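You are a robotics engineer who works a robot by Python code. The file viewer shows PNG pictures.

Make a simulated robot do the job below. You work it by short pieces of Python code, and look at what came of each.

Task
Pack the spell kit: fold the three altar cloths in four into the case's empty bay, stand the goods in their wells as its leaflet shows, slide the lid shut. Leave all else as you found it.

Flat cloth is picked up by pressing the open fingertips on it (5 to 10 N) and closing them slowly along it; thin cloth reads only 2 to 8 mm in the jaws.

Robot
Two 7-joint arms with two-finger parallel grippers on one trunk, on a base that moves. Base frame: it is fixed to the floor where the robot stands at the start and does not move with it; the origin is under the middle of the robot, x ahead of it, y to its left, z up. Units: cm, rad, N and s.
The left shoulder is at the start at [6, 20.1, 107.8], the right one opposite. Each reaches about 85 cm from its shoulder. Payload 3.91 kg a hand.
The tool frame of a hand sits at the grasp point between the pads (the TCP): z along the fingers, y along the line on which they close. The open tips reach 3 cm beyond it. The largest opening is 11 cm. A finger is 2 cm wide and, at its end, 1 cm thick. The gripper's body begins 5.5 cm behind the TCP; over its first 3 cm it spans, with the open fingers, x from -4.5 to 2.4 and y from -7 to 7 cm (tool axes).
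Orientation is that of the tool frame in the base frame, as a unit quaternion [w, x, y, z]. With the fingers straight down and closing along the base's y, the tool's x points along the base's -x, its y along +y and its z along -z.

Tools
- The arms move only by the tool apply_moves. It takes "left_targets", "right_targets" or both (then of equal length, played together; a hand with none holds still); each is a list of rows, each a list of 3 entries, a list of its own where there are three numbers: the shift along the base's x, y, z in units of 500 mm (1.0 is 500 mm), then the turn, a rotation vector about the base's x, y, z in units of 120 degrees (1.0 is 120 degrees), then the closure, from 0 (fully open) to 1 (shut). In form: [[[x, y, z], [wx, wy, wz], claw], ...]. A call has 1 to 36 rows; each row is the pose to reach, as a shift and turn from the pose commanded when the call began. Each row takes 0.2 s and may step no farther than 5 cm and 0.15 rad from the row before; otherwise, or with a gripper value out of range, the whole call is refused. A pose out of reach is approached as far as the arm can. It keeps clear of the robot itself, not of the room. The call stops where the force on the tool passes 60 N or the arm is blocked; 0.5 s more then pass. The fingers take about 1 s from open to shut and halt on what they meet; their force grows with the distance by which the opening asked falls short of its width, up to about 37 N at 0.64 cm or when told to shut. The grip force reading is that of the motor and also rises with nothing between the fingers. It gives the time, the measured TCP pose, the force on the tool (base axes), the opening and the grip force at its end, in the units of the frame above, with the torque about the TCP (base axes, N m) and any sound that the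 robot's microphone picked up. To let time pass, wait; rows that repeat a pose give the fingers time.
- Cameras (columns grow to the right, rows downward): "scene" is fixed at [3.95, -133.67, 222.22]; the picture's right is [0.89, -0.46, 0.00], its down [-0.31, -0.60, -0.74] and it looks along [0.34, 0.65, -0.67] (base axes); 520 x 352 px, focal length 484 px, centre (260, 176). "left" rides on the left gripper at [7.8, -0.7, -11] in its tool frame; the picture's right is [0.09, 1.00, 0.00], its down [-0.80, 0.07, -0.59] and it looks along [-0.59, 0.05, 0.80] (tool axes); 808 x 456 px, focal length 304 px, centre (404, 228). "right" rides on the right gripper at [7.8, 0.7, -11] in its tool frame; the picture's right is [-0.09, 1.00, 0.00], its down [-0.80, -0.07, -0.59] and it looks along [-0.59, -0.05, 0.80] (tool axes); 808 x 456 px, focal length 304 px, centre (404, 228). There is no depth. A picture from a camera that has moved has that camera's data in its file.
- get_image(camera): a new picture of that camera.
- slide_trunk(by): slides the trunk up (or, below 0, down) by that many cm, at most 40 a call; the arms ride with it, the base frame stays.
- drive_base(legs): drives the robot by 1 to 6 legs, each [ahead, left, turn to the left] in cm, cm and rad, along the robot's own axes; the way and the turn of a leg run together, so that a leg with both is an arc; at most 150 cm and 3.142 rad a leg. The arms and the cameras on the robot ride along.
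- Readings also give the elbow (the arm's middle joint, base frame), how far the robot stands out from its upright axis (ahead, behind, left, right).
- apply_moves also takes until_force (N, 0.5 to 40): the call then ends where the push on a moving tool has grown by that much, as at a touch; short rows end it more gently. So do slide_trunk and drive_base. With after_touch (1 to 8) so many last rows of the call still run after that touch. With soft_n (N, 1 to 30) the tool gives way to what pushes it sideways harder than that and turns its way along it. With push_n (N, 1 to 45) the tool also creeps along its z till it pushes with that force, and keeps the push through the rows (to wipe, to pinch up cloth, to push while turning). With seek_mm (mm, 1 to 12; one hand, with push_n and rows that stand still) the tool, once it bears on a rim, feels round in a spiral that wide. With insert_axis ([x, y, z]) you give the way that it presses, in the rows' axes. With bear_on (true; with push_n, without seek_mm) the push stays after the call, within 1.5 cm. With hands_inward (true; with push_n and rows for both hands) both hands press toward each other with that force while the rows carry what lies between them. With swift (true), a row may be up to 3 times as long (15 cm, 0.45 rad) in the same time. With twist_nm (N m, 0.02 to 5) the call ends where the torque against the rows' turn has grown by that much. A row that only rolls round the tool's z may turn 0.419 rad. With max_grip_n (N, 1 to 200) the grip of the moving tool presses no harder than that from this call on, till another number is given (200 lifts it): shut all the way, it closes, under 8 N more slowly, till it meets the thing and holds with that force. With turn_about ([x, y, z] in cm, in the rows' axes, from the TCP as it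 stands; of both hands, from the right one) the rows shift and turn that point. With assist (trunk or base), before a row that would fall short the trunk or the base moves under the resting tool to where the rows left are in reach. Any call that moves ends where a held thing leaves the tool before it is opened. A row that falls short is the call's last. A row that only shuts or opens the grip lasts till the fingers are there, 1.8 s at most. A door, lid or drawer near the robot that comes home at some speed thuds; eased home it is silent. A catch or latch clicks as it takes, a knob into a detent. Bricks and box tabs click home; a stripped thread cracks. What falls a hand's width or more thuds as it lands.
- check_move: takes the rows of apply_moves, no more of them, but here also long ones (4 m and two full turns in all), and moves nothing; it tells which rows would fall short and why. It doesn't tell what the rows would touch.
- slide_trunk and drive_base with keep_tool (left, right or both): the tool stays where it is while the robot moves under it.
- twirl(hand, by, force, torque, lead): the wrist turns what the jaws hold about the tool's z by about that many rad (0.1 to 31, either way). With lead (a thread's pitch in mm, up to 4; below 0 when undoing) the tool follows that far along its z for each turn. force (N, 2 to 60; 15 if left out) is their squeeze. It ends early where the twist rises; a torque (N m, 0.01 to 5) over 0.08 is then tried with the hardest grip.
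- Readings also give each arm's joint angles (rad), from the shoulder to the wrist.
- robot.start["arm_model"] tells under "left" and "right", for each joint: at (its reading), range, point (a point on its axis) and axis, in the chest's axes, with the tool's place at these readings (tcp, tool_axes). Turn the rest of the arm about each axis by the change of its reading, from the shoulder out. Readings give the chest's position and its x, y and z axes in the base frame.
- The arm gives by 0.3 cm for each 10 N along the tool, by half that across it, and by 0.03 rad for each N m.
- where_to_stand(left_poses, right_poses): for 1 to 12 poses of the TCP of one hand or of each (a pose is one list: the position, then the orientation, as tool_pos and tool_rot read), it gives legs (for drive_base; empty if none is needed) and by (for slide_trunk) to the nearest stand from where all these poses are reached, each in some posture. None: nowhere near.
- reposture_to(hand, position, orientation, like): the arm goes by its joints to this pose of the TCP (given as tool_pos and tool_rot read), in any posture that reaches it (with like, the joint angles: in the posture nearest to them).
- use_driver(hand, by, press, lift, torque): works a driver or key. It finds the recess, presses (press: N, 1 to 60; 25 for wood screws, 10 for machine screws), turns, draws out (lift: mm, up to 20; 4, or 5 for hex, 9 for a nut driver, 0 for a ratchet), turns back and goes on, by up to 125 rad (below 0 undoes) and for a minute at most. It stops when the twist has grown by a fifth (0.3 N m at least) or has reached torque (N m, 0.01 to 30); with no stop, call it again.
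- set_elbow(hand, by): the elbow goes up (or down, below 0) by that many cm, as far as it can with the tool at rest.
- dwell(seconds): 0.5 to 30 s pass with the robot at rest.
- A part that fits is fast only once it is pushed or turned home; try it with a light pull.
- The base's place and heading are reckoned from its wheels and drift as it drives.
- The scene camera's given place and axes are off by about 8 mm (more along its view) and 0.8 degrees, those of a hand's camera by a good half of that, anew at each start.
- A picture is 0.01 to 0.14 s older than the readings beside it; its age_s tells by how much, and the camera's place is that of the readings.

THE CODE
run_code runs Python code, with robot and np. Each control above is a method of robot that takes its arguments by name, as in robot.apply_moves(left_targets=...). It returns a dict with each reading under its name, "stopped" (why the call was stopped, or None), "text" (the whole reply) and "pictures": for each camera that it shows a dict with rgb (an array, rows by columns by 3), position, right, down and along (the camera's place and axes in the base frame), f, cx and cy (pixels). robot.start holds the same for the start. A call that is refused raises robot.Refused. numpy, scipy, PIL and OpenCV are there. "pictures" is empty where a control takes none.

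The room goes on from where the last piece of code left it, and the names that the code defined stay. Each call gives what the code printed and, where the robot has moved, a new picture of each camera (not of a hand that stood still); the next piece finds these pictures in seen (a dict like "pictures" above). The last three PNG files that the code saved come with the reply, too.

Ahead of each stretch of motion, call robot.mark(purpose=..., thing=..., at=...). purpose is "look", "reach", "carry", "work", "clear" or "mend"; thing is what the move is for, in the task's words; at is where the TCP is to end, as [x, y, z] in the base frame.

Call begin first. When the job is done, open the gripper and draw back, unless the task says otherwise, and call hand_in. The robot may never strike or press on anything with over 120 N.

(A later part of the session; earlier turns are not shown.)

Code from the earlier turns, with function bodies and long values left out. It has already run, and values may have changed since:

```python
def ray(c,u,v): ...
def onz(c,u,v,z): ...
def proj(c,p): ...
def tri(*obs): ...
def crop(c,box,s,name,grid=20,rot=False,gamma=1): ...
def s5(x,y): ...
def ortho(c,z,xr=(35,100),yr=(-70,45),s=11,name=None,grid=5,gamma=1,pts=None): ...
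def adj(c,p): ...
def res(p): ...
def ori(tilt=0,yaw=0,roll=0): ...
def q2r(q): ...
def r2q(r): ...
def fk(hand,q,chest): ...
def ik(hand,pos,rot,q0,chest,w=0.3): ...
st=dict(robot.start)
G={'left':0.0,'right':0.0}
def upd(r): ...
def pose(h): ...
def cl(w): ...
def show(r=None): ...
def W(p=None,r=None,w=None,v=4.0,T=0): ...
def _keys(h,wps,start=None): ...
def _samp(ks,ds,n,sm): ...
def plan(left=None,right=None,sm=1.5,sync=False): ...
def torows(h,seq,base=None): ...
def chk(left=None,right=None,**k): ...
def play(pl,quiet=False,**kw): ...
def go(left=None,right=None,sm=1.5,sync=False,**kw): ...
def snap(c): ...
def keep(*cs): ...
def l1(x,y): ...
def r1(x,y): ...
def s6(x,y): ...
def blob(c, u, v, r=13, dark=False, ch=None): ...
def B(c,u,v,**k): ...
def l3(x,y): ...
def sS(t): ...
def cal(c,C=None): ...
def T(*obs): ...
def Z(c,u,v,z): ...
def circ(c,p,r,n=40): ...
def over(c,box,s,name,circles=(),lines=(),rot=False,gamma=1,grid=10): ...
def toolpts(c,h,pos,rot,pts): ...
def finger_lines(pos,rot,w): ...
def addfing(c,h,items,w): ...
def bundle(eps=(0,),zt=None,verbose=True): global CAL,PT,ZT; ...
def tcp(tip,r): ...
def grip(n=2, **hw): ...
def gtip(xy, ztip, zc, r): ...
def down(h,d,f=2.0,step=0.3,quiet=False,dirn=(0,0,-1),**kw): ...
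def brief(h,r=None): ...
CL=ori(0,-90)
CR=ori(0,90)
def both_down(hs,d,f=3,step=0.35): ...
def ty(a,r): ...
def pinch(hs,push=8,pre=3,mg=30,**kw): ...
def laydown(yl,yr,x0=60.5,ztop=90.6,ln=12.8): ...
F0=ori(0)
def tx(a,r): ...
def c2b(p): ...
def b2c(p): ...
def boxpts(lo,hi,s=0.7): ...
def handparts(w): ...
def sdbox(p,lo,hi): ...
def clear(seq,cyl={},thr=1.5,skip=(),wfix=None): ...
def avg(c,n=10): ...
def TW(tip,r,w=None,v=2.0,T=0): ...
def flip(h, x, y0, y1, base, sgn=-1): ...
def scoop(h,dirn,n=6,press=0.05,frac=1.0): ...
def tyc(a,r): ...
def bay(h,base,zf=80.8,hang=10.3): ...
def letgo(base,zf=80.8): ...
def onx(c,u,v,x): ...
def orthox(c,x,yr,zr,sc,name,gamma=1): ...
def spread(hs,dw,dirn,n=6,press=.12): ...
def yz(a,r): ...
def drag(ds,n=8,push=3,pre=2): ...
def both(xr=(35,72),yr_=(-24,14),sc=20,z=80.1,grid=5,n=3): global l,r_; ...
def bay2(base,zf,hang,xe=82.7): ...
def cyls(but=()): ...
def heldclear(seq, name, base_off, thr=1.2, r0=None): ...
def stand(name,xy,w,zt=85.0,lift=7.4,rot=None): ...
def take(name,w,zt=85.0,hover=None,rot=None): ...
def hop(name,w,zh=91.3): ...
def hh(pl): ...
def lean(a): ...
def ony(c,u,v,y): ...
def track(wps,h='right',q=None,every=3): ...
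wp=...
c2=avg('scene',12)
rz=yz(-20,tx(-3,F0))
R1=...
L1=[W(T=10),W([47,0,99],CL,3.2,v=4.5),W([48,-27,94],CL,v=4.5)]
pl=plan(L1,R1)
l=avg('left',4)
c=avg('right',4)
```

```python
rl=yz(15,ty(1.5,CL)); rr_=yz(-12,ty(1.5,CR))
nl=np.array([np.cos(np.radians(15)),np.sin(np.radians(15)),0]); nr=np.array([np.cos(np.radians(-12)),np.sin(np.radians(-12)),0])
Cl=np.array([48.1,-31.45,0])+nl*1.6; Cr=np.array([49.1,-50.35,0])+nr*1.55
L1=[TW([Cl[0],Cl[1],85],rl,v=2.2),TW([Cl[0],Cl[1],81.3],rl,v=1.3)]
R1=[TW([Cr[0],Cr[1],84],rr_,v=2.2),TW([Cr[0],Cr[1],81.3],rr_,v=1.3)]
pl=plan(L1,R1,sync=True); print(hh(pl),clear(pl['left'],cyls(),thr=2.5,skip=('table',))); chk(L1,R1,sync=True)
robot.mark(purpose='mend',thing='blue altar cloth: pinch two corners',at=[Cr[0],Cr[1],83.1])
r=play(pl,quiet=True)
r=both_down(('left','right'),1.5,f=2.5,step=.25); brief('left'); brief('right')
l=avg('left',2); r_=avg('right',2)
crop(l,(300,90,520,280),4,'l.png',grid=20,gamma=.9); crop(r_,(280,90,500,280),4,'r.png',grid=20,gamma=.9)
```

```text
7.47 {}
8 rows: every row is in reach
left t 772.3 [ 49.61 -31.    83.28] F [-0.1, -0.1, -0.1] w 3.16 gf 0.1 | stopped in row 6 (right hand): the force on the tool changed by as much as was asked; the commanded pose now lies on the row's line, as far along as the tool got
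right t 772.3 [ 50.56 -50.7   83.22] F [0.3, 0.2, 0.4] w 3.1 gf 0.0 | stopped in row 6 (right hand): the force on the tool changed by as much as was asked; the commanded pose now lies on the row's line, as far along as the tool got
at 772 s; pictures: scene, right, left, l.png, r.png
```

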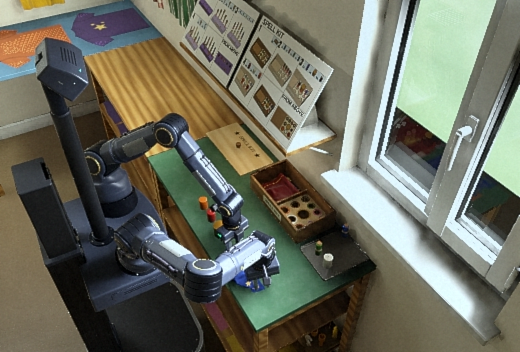

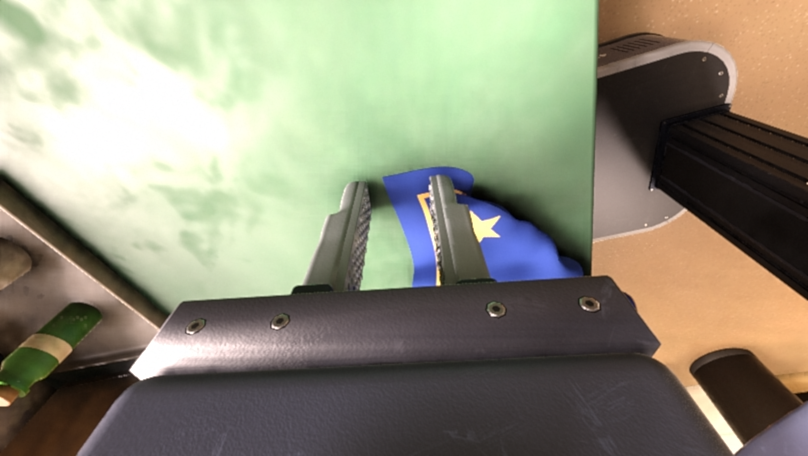

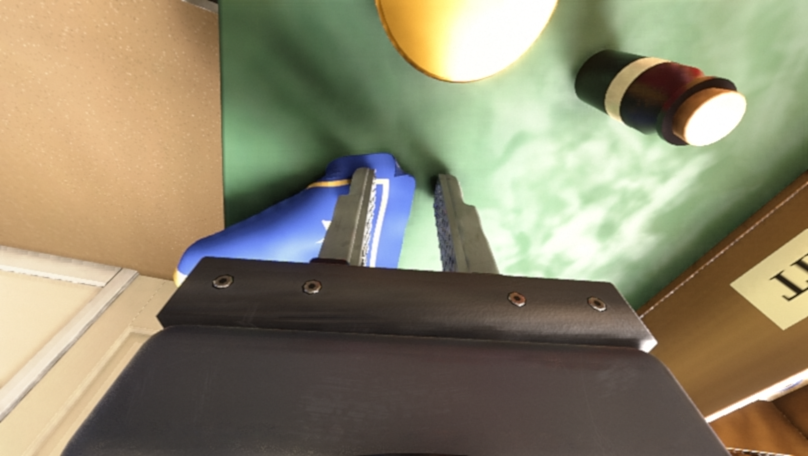

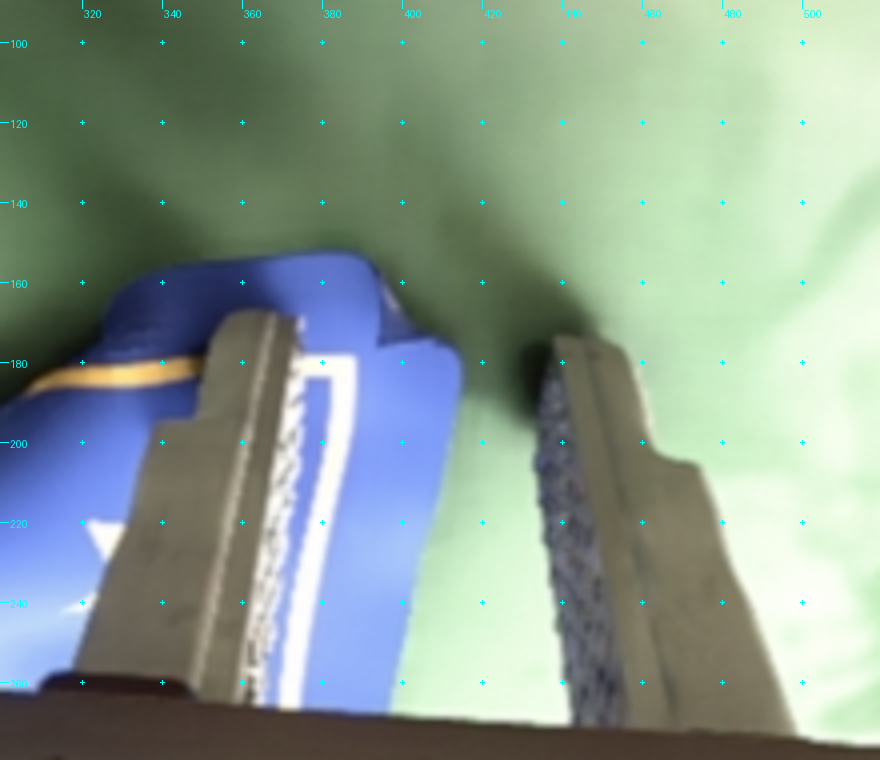

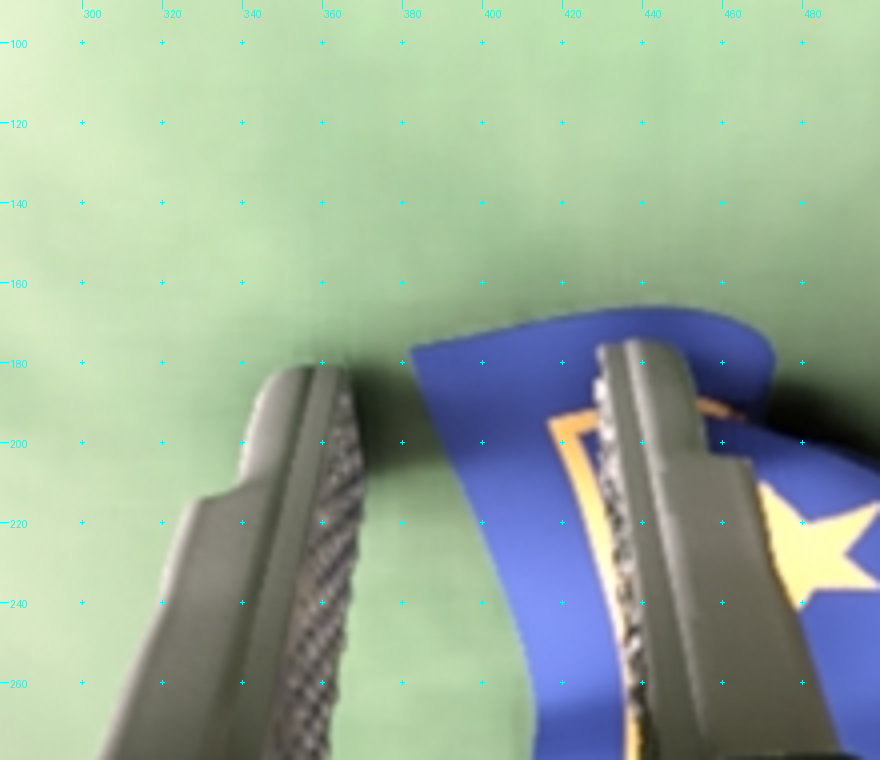

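```python
def scoop2(ds,n=5):
    pl={}
    for h,(dirn,press) in ds.items():
        p,r=pose(h); w=st[h+'_width']; d=np.array(dirn,float)*(w-0.3)/2; dz=np.array([0,0,-press])
        pl[h]=[(p+dz,r,G[h])]*2+[(p+d*np.clip((i-0.5)/n,0,1)+dz+np.array([0,0.012*(i%2),0]),r,cl(w*max(0,1-(i+1)/n))) for i in range(n+2)]
    return play(pl,max_grip_n=200,quiet=True)
r=scoop2({'left':(-nl,.2),'right':(-nr,.16)}); brief('left'); brief('right')
l=avg('left',2); r_=avg('right',2)
crop(l,(300,90,520,280),3,'l.png',grid=20,gamma=.9); crop(r_,(280,90,500,280),3,'r.png',grid=20,gamma=.9)
```

```text
left t 774.9 [ 48.24 -31.44  83.13] F [1.6, 0.6, 2.5] w 0.15 gf 36.8 | None
right t 774.9 [ 49.25 -50.39  83.15] F [2.0, -0.4, 2.4] w 0.0 gf 27.0 | None
at 775 s; pictures: scene, right, left, l.png, r.png
```

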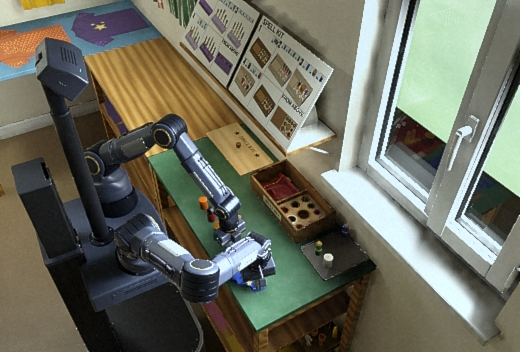

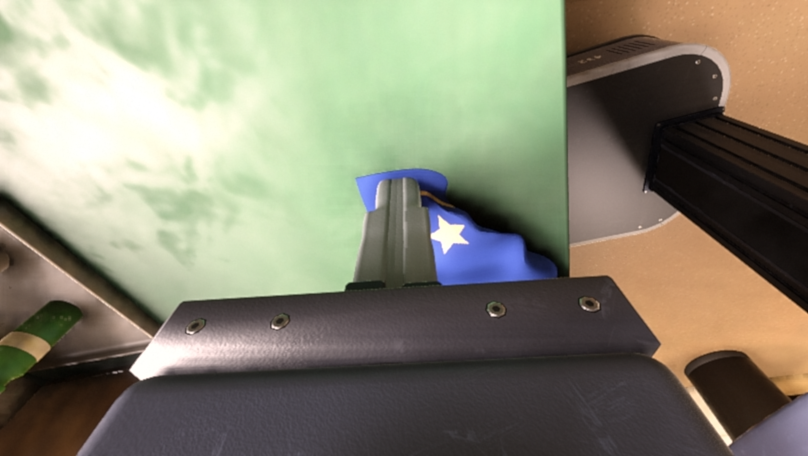

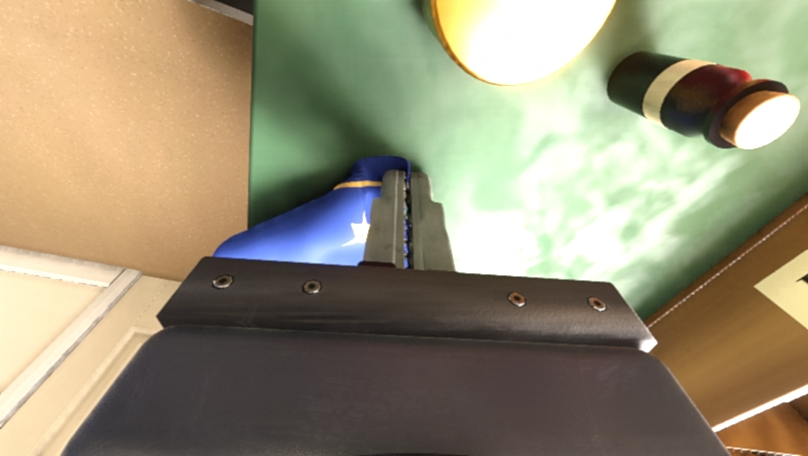

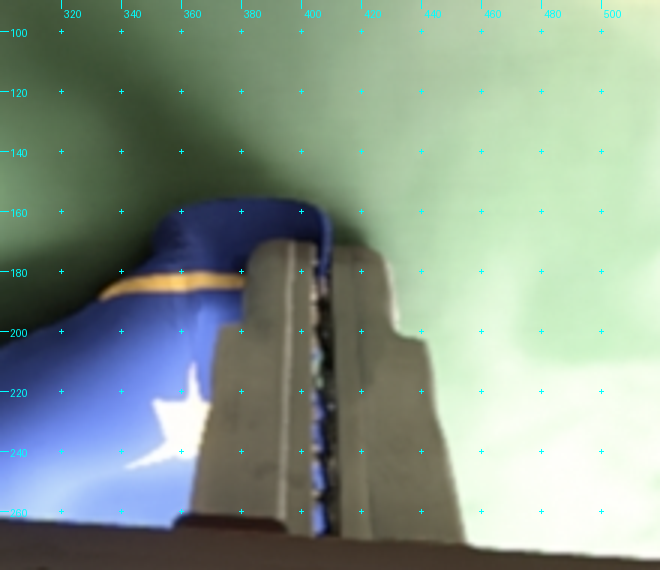

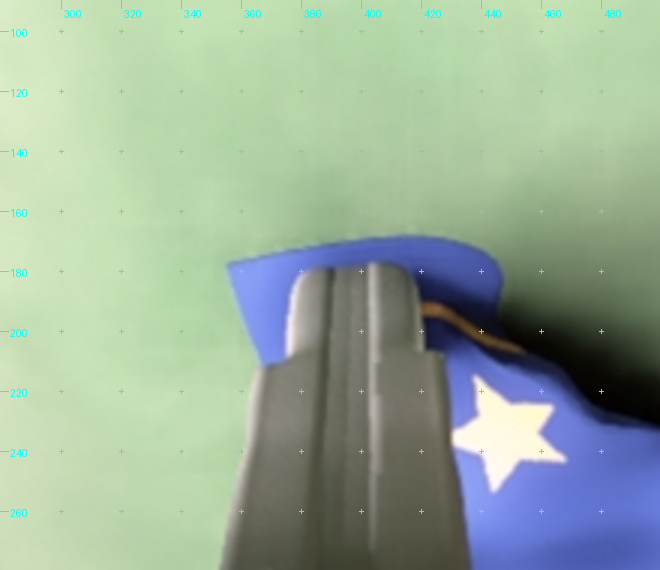

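```python
rr_=yz(-12,ty(-2.0,CR)); p,_=pose('right')
robot.mark(purpose='mend',thing='blue altar cloth: pinch the right corner again',at=[Cr[0],Cr[1],83.1])
r=go(None,[W(p+[0,0,.9],T=1.5),TW([Cr[0],Cr[1]-.15,81.1],rr_,3.2,T=3),TW([Cr[0],Cr[1]-.15,80.8],rr_,T=1)],quiet=True,sm=1.0)
r=down('right',1.0,f=2.5,step=.2,quiet=True); brief('right')
r_=avg('right',2); crop(r_,(280,90,500,280),3,'r0.png',grid=20,gamma=.9)
r=scoop('right',-nr,n=5,press=.18); brief('right')
r_=avg('right',2); crop(r_,(280,90,500,280),3,'r.png',grid=20,gamma=.9)
```

```text
right t 778.0 [ 50.71 -50.85  83.1 ] F [0.0, 0.2, 0.6] w 3.19 gf 0.0 | stopped in row 5 (right hand): the force on the tool changed by as much as was asked; the commanded pose now lies on the row's line, as far along as the tool got
right t 780.2 [ 49.47 -50.59  83.13] F [2.8, -0.6, 4.7] w 0.12 gf 36.9 | None
at 780 s; pictures: scene, right, r0.png, r.png
```

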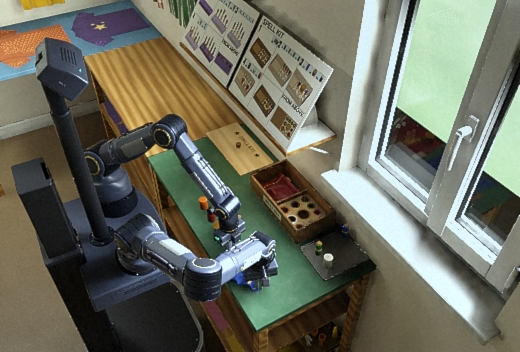

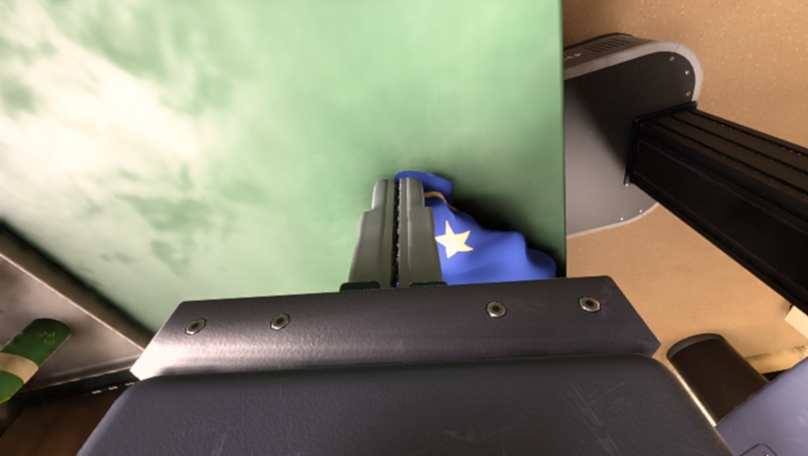

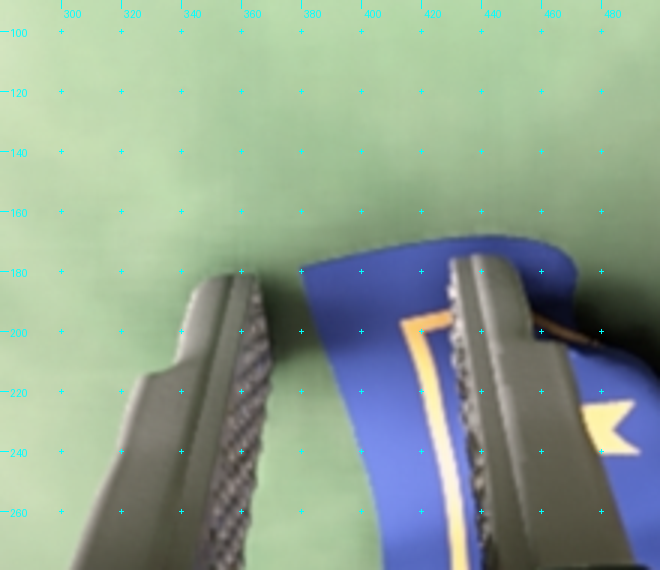

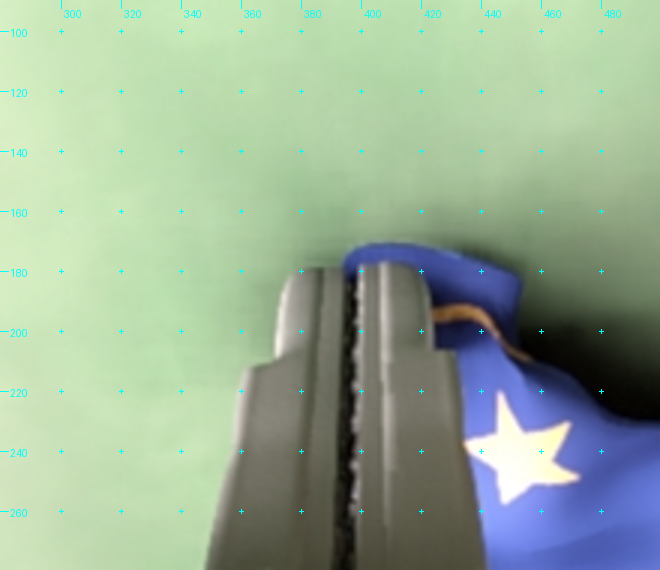

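```python
pL,rL=pose('left'); pR,rR=pose('right'); yl,yr=-32.2,-52.2
L1=[W(pL+[0,0,.6],rL,T=2),W([48.8,-31.8,89],yz(8,CL),v=1.6),W([50,yl,98],CL,v=2),W([51,yl,107.8],CL,v=1.8)]
R1=[W(pR+[0,0,.6],rR,T=2),W([49.5,-51.3,89],CR,v=1.6),W([50,yr,98],CR,v=2),W([51,yr,107.8],CR,v=1.8)]
chk(L1,R1,sync=True)
robot.mark(purpose='mend',thing='blue altar cloth: lift by two corners to hang it open',at=[51,yr,107.8])
r=go(L1,R1,sync=True,quiet=True); brief('left'); brief('right')
s=avg('scene',10); crop(s,(205,200,305,305),9,'s.png',gamma=.6,grid=10)
l=avg('left',3); r_=avg('right',3)
crop(l,(320,40,500,260),4,'l.png',grid=20,gamma=.8); crop(r_,(300,40,480,260),4,'r.png',grid=20,gamma=.8)
```

```text
17 rows: every row is in reach
left t 784.1 [ 50.99 -32.18 107.81] F [-0.3, 0.1, 0.4] w 0.15 gf 36.6 | None
right t 784.1 [ 50.78 -52.21 107.63] F [-0.2, 0.2, 0.0] w 0.06 gf 37.3 | None
at 785 s; pictures: scene, right, left, s.png, l.png, r.png
```

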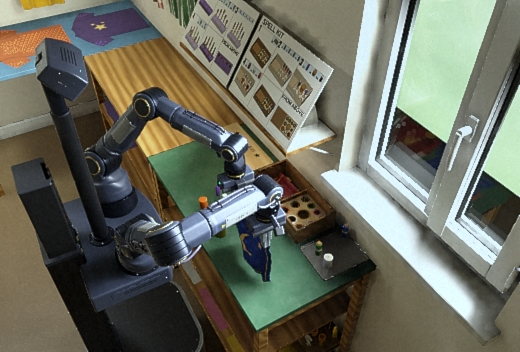

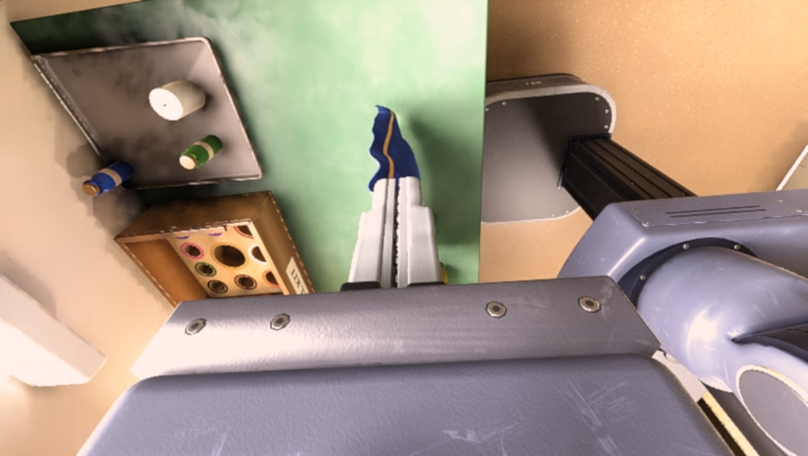

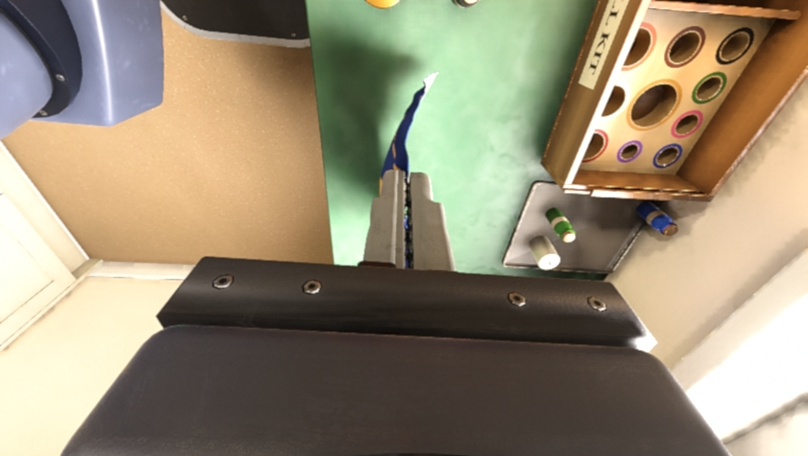

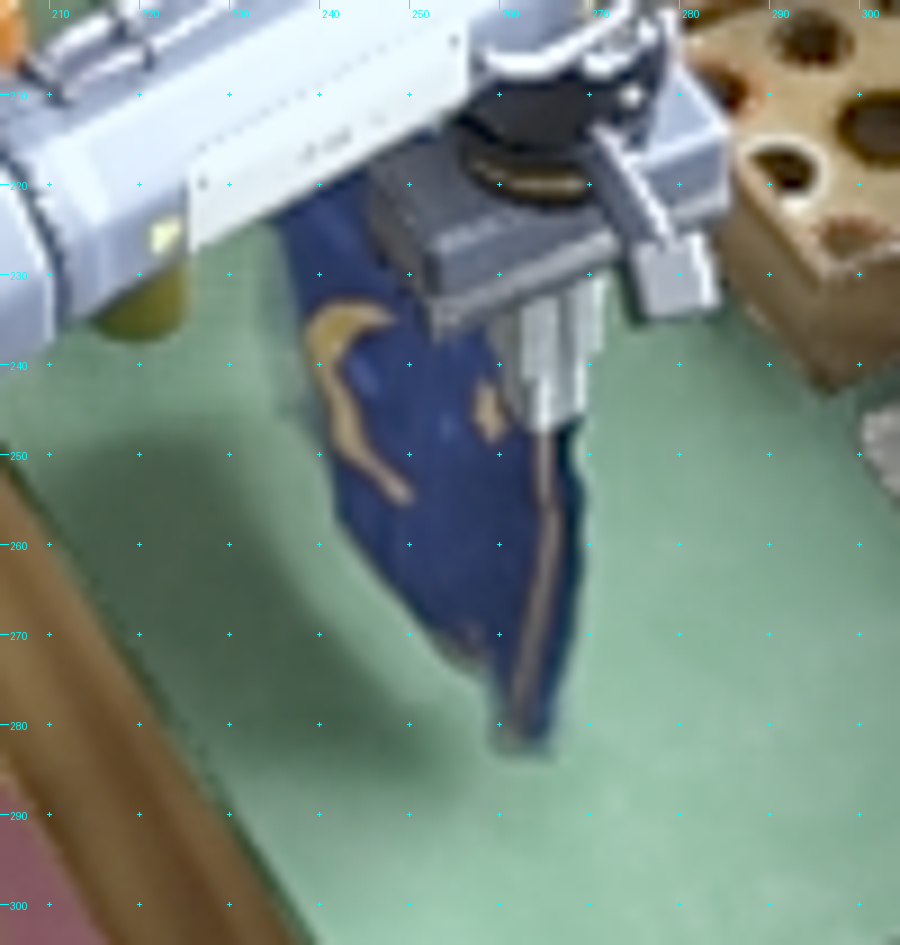

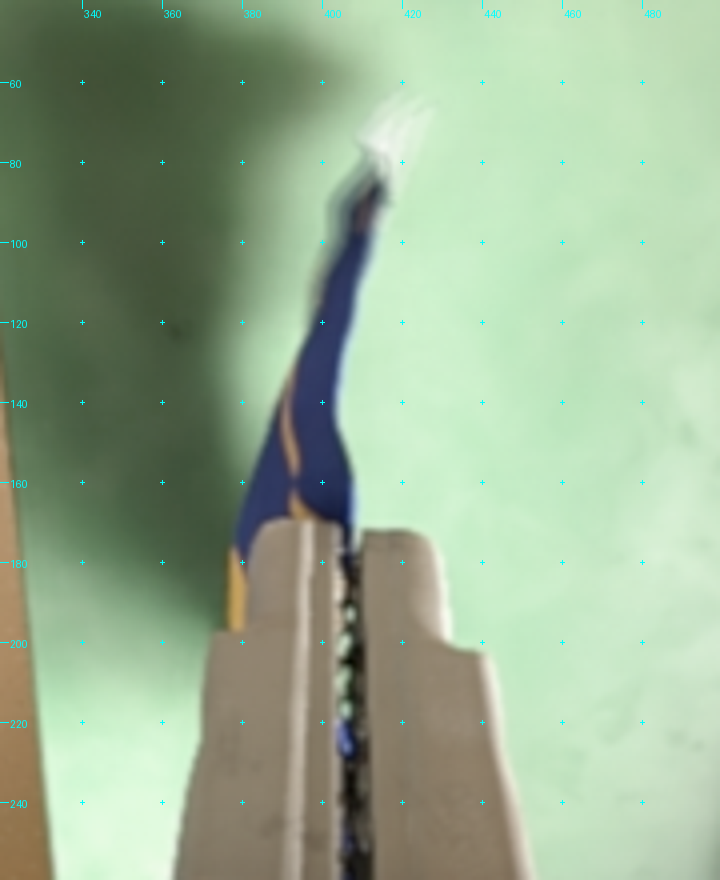

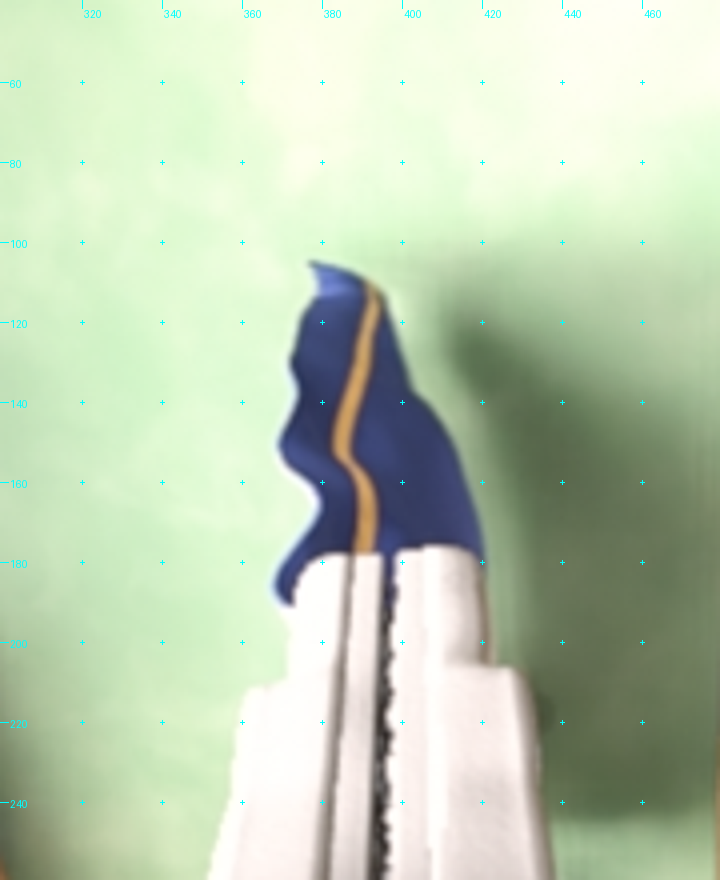

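```python
s=avg('scene',14); crop(s,(215,205,295,295),11,'s.png',gamma=.6,grid=10)
l=avg('left',4); r_=avg('right',4); LB4,RB4=l,r_
crop(l,(340,40,480,220),4.5,'l.png',grid=20,gamma=.8); crop(r_,(330,40,470,220),4.5,'r.png',grid=20,gamma=.8)
print(s['t'])
```

```text
784.1
at 787 s; pictures: s.png, l.png, r.png
```

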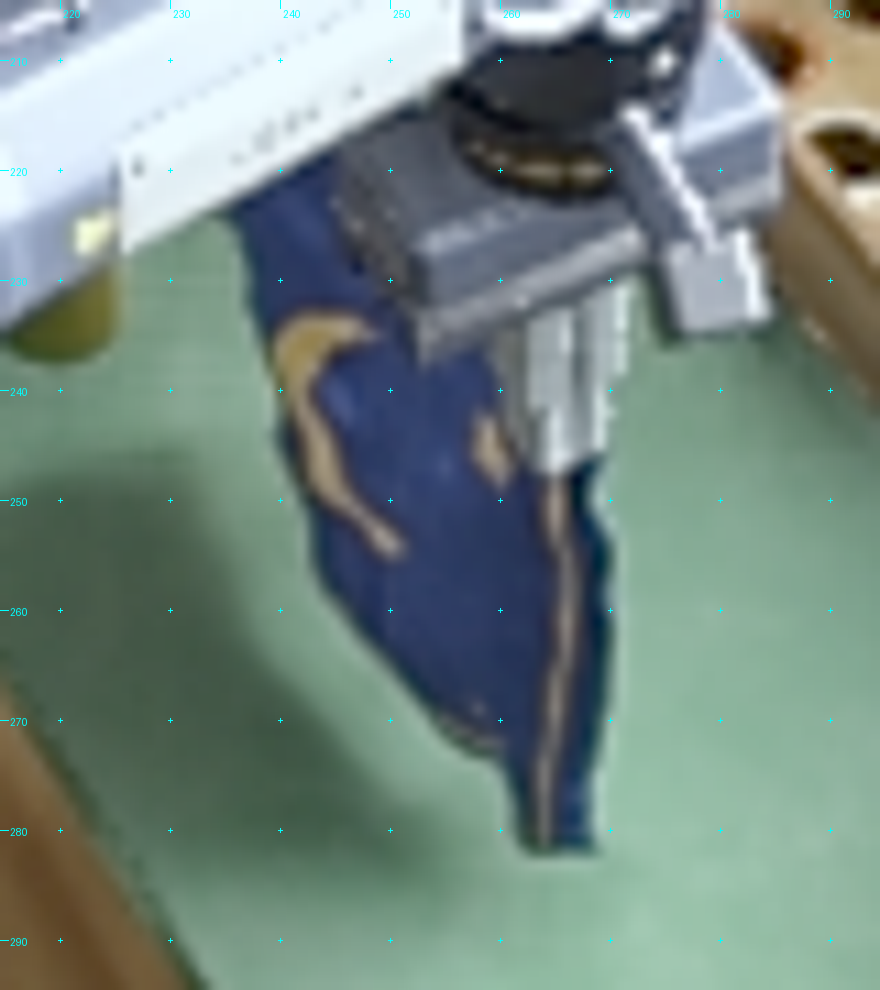

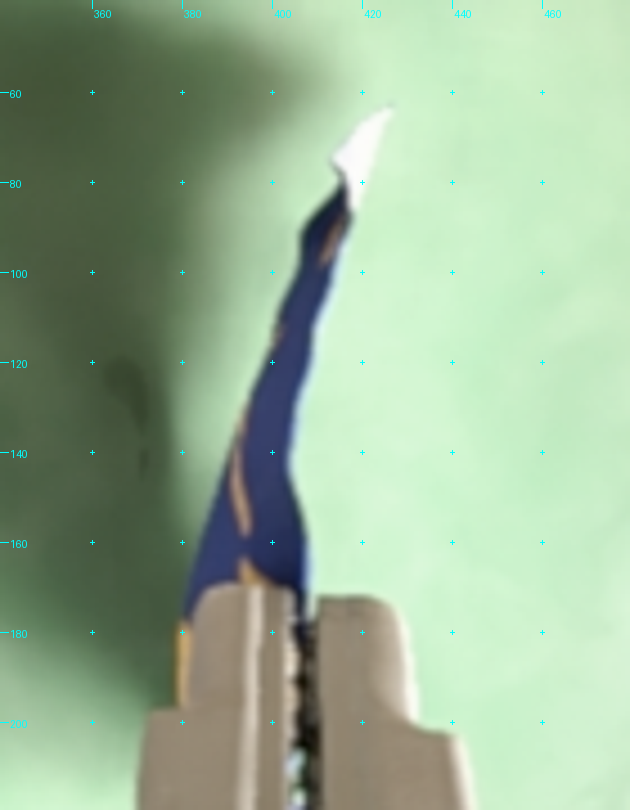

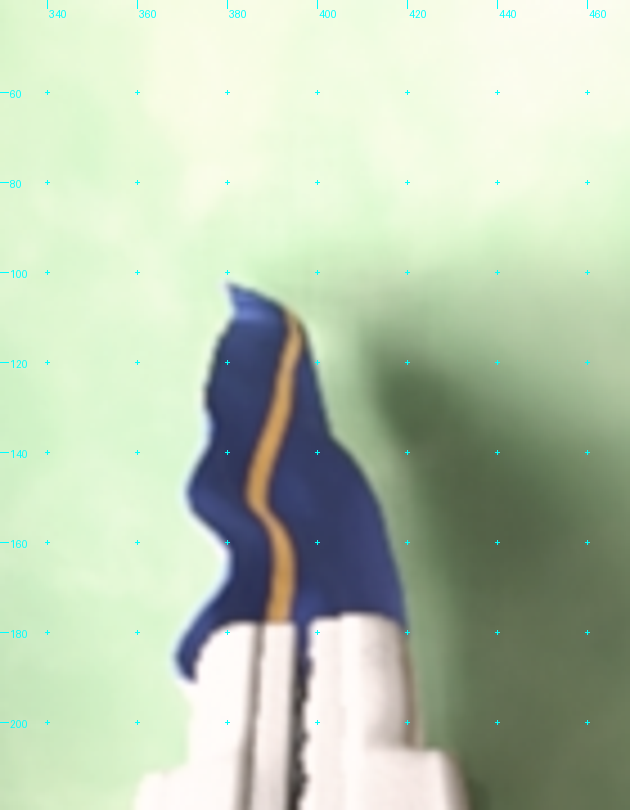

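```python
print(T((s,269.3,282),(r_,380,102)),T((s,263,282),(r_,394,109)),T((s,257,272.5),(r_,403,137)))
print(onx(l,427,62,53),onx(l,413,75,52),Z(l,427,62,83))
yl,yr=-32.0,-52.8
robot.mark(purpose='mend',thing='blue altar cloth: lay it out again',at=[54,yr,107.3])
r=go([TW([55,yl,104.3],ty(8,CL),v=.8)],[TW([55,yr,104.3],ty(8,CR),v=.8)],sync=True,sm=2,quiet=True); brief('left'); brief('right')
```

```text
(array([ 53.3 , -51.25,  81.39]), [0.01, 0.01]) (array([ 51.67, -50.08,  80.93]), [0.18, 0.18]) (array([ 50.79, -47.52,  83.78]), [0.29, 0.29])
[ 53.   -28.89  84.06] [ 52.   -31.36  77.51] [ 53.09 -29.03  83.  ]
left t 789.1 [ 54.59 -32.07 107.22] F [-0.2, 0.2, 0.1] w 0.15 gf 37.2 | None
right t 789.1 [ 54.6  -52.78 107.24] F [-0.3, -0.1, 0.2] w 0.06 gf 36.6 | None
at 789 s; pictures: scene, right, left
```

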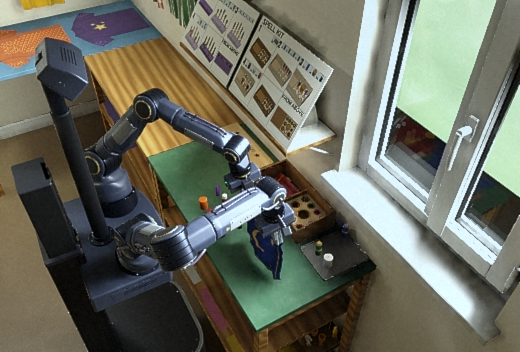

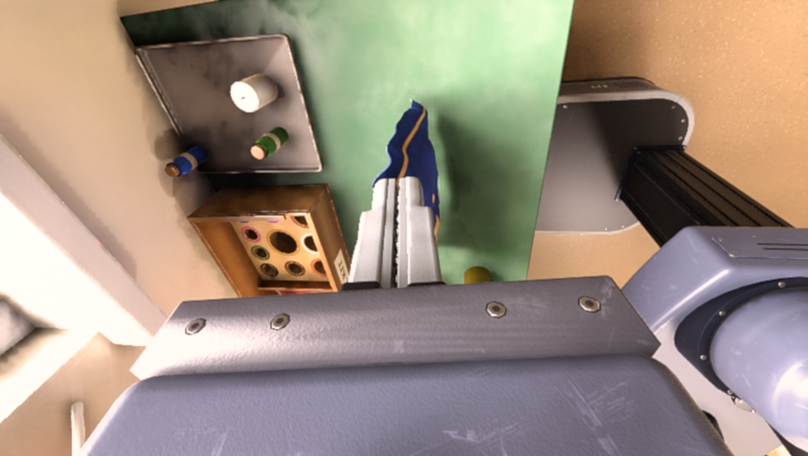

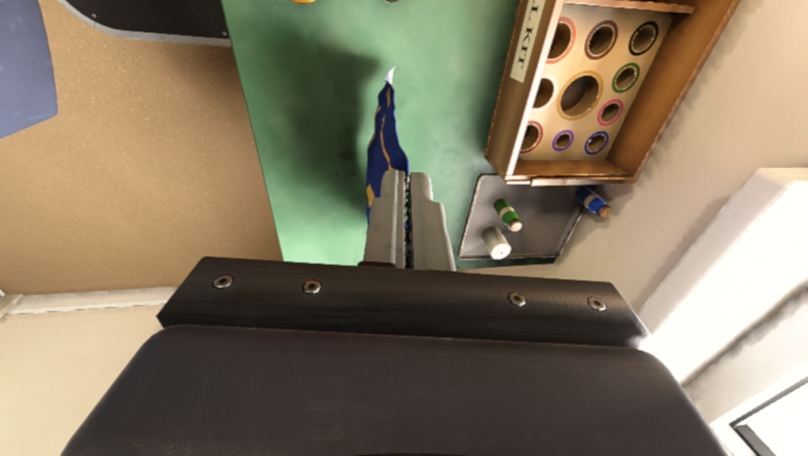

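```python
s=avg('scene',14); crop(s,(225,195,305,295),10,'s.png',gamma=.6,grid=10)
l=avg('left',4); r_=avg('right',4); LB5,RB5=l,r_
crop(l,(320,40,460,220),4.5,'l.png',grid=20,gamma=.8); crop(r_,(340,40,480,220),4.5,'r.png',grid=20,gamma=.8)
```

```text
at 790 s; pictures: s.png, l.png, r.png
```

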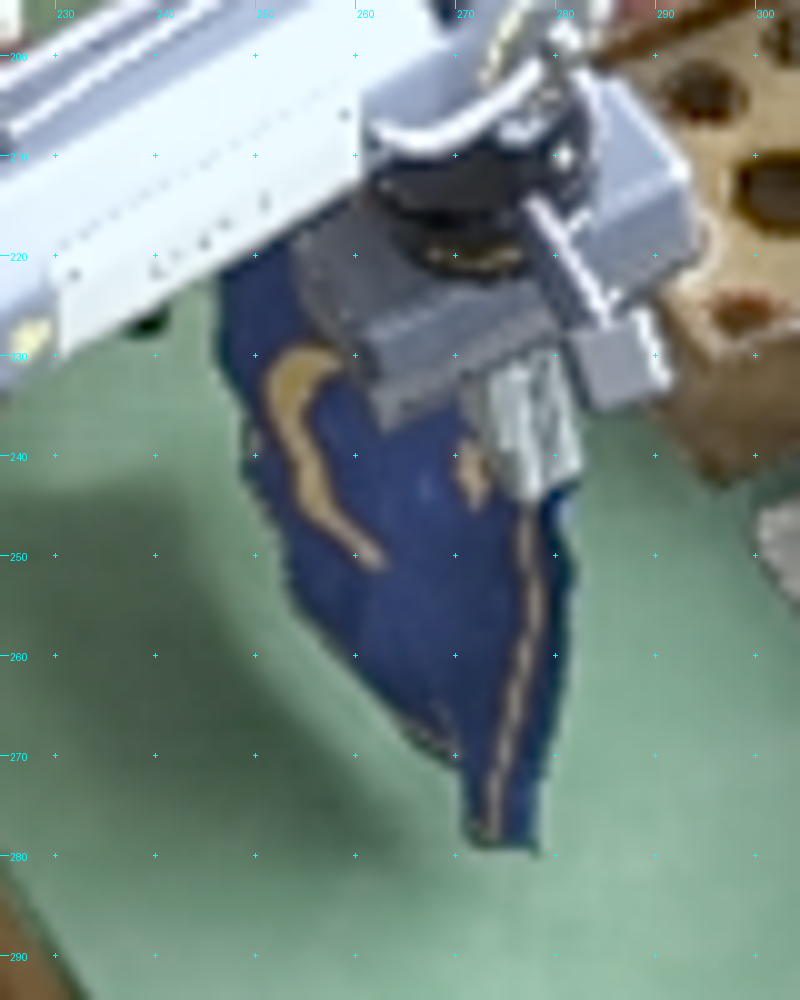

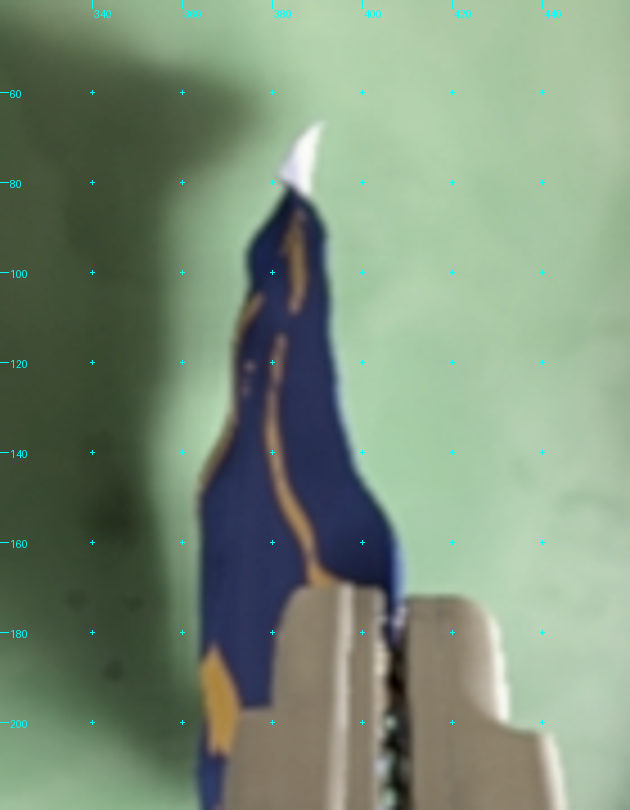

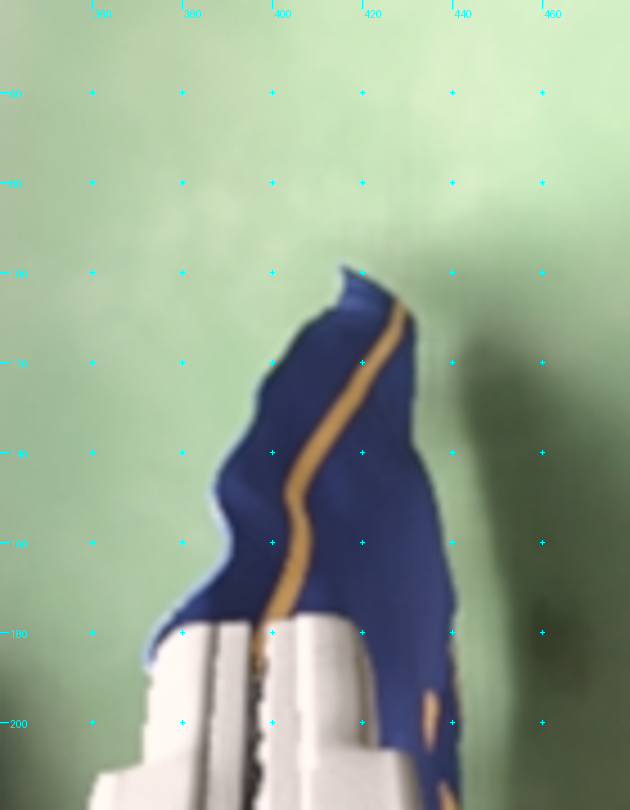

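```python
prof=[(54.3,101.5,8,1.3),(50,96.5,6,1.5),(43,92,0,1.5),(36.5,90,-10,1.4)]
L=[TW([x,yl,z],ty(a,CL),v=v) for x,z,a,v in prof]; Rr=[TW([x,yr,z],ty(a,CR),v=v) for x,z,a,v in prof]
chk(left=L+[TW([33,yl,90],ty(-14,CL))],right=Rr+[TW([33,yr,90],ty(-14,CR))],sync=True); pl=plan(L,Rr,sync=True); print(clear(pl['left'],cyls(),thr=3,skip=('table',)))
robot.mark(purpose='work',thing='blue altar cloth: lay its lower half',at=list(tcp([36.5,yr,90],ty(-10,CR))))
r=go(L,Rr,sync=True,quiet=True); brief('left'); brief('right')
s=avg('scene',10); ortho(cal(s),80.1,(32,60),(-60,-24),28,'s.png',gamma=.7,grid=2)
l=avg('left',4); r_=avg('right',4)
ortho(cal(l),80.1,(32,60),(-60,-24),28,'l.png',gamma=.9,grid=2); ortho(cal(r_),80.1,(32,60),(-60,-24),28,'r.png',gamma=.9,grid=2)
```

```text
20 rows: every row is in reach
{}
left t 793.5 [ 37.01 -31.92  92.98] F [-0.4, 0.2, 0.8] w 0.15 gf 36.8 | None
right t 793.5 [ 36.97 -52.73  92.94] F [0.3, 0.2, 0.2] w 0.06 gf 36.9 | None
at 794 s; pictures: scene, right, left, s.png, l.png, r.png
```

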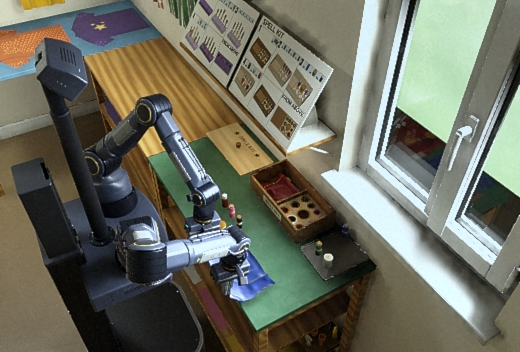

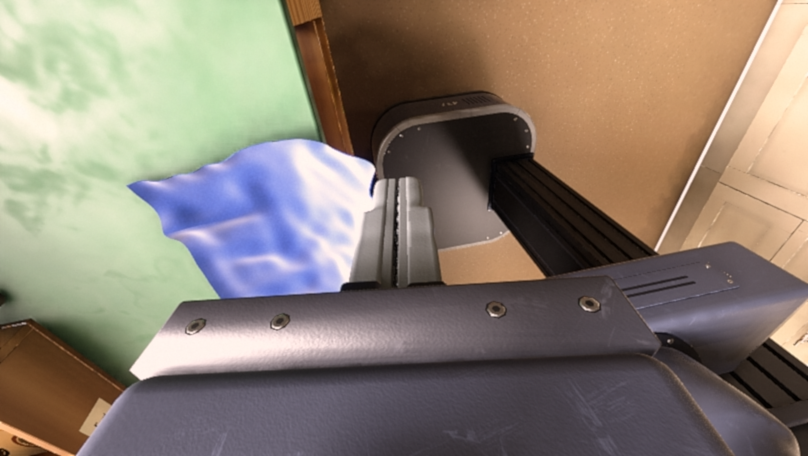

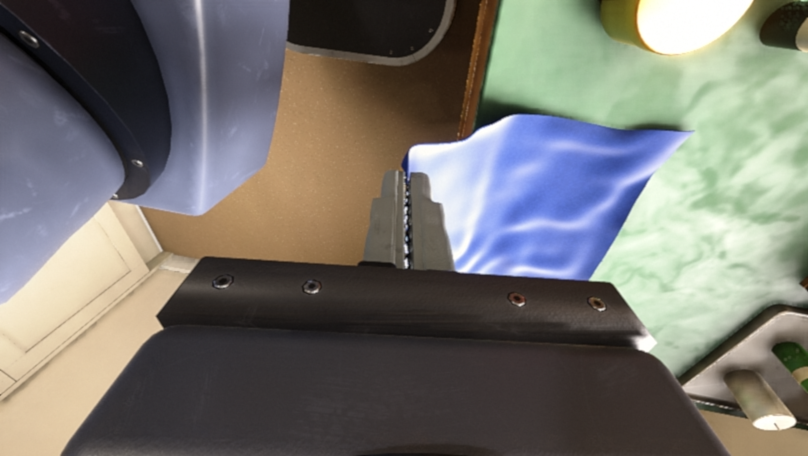

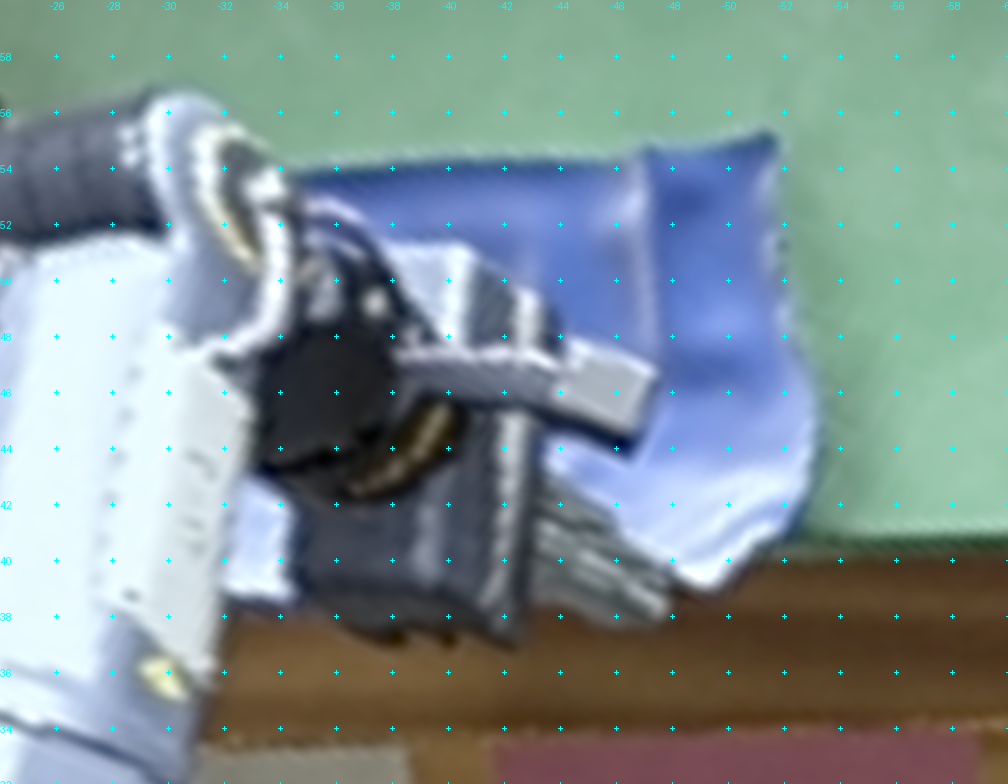

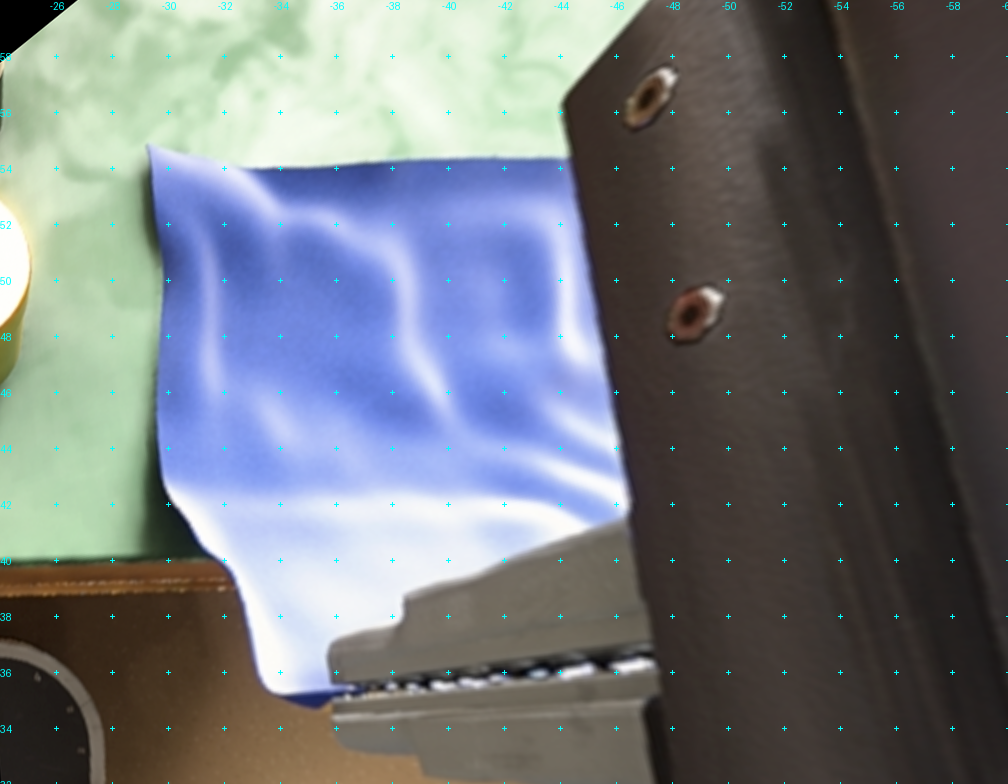

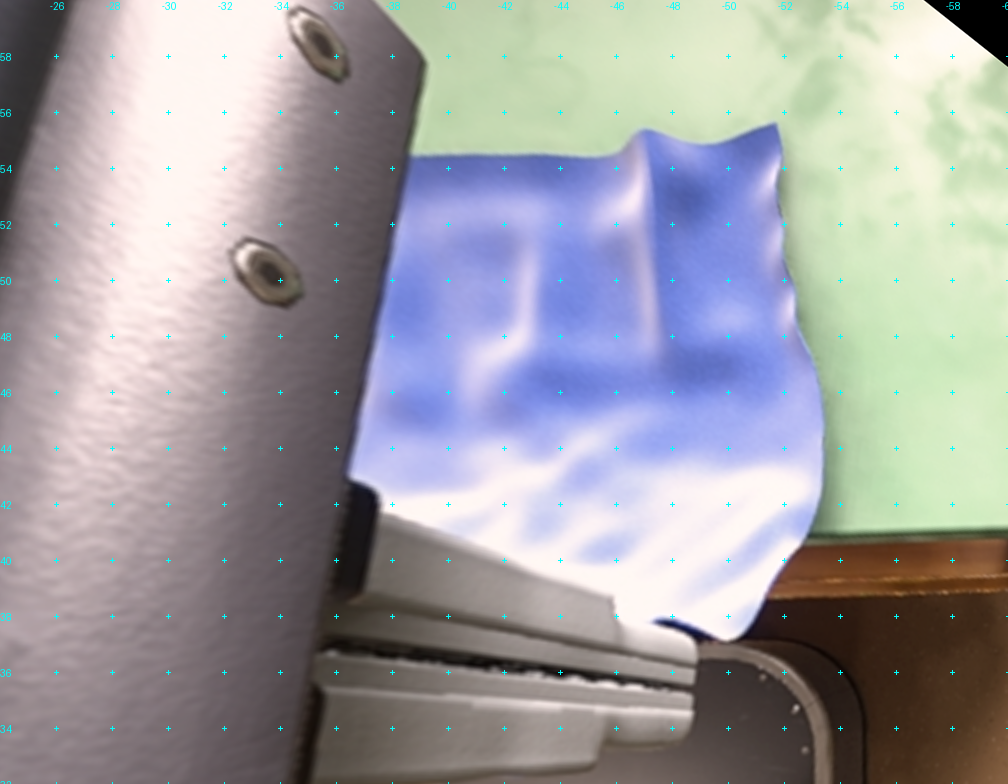

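```python
yl,yr=-31.8,-52.5
L=[TW([33.3,yl,90.8],ty(-15,CL),v=1)]; Rr=[TW([33.0,yr,90.8],ty(-15,CR),v=1)]
chk(L,Rr,sync=True)
robot.mark(purpose='work',thing='blue altar cloth: draw it to the table edge',at=list(tcp([33,yr,90.8],ty(-15,CR))))
r=go(L,Rr,sync=True,quiet=True); brief('left'); brief('right')
l=avg('left',4); r_=avg('right',4)
ortho(cal(l),80.1,(32,58),(-58,-26),28,'l.png',gamma=.9,grid=2); ortho(cal(r_),80.1,(32,58),(-58,-26),28,'r.png',gamma=.9,grid=2)
```

```text
5 rows: every row is in reach
left t 794.8 [ 34.13 -31.86  93.7 ] F [-0.7, 0.5, 1.0] w 0.15 gf 37.1 | None
right t 794.8 [ 33.8  -52.54  93.68] F [0.3, 0.2, 0.4] w 0.06 gf 36.6 | None
at 795 s; pictures: scene, right, left, l.png, r.png
```

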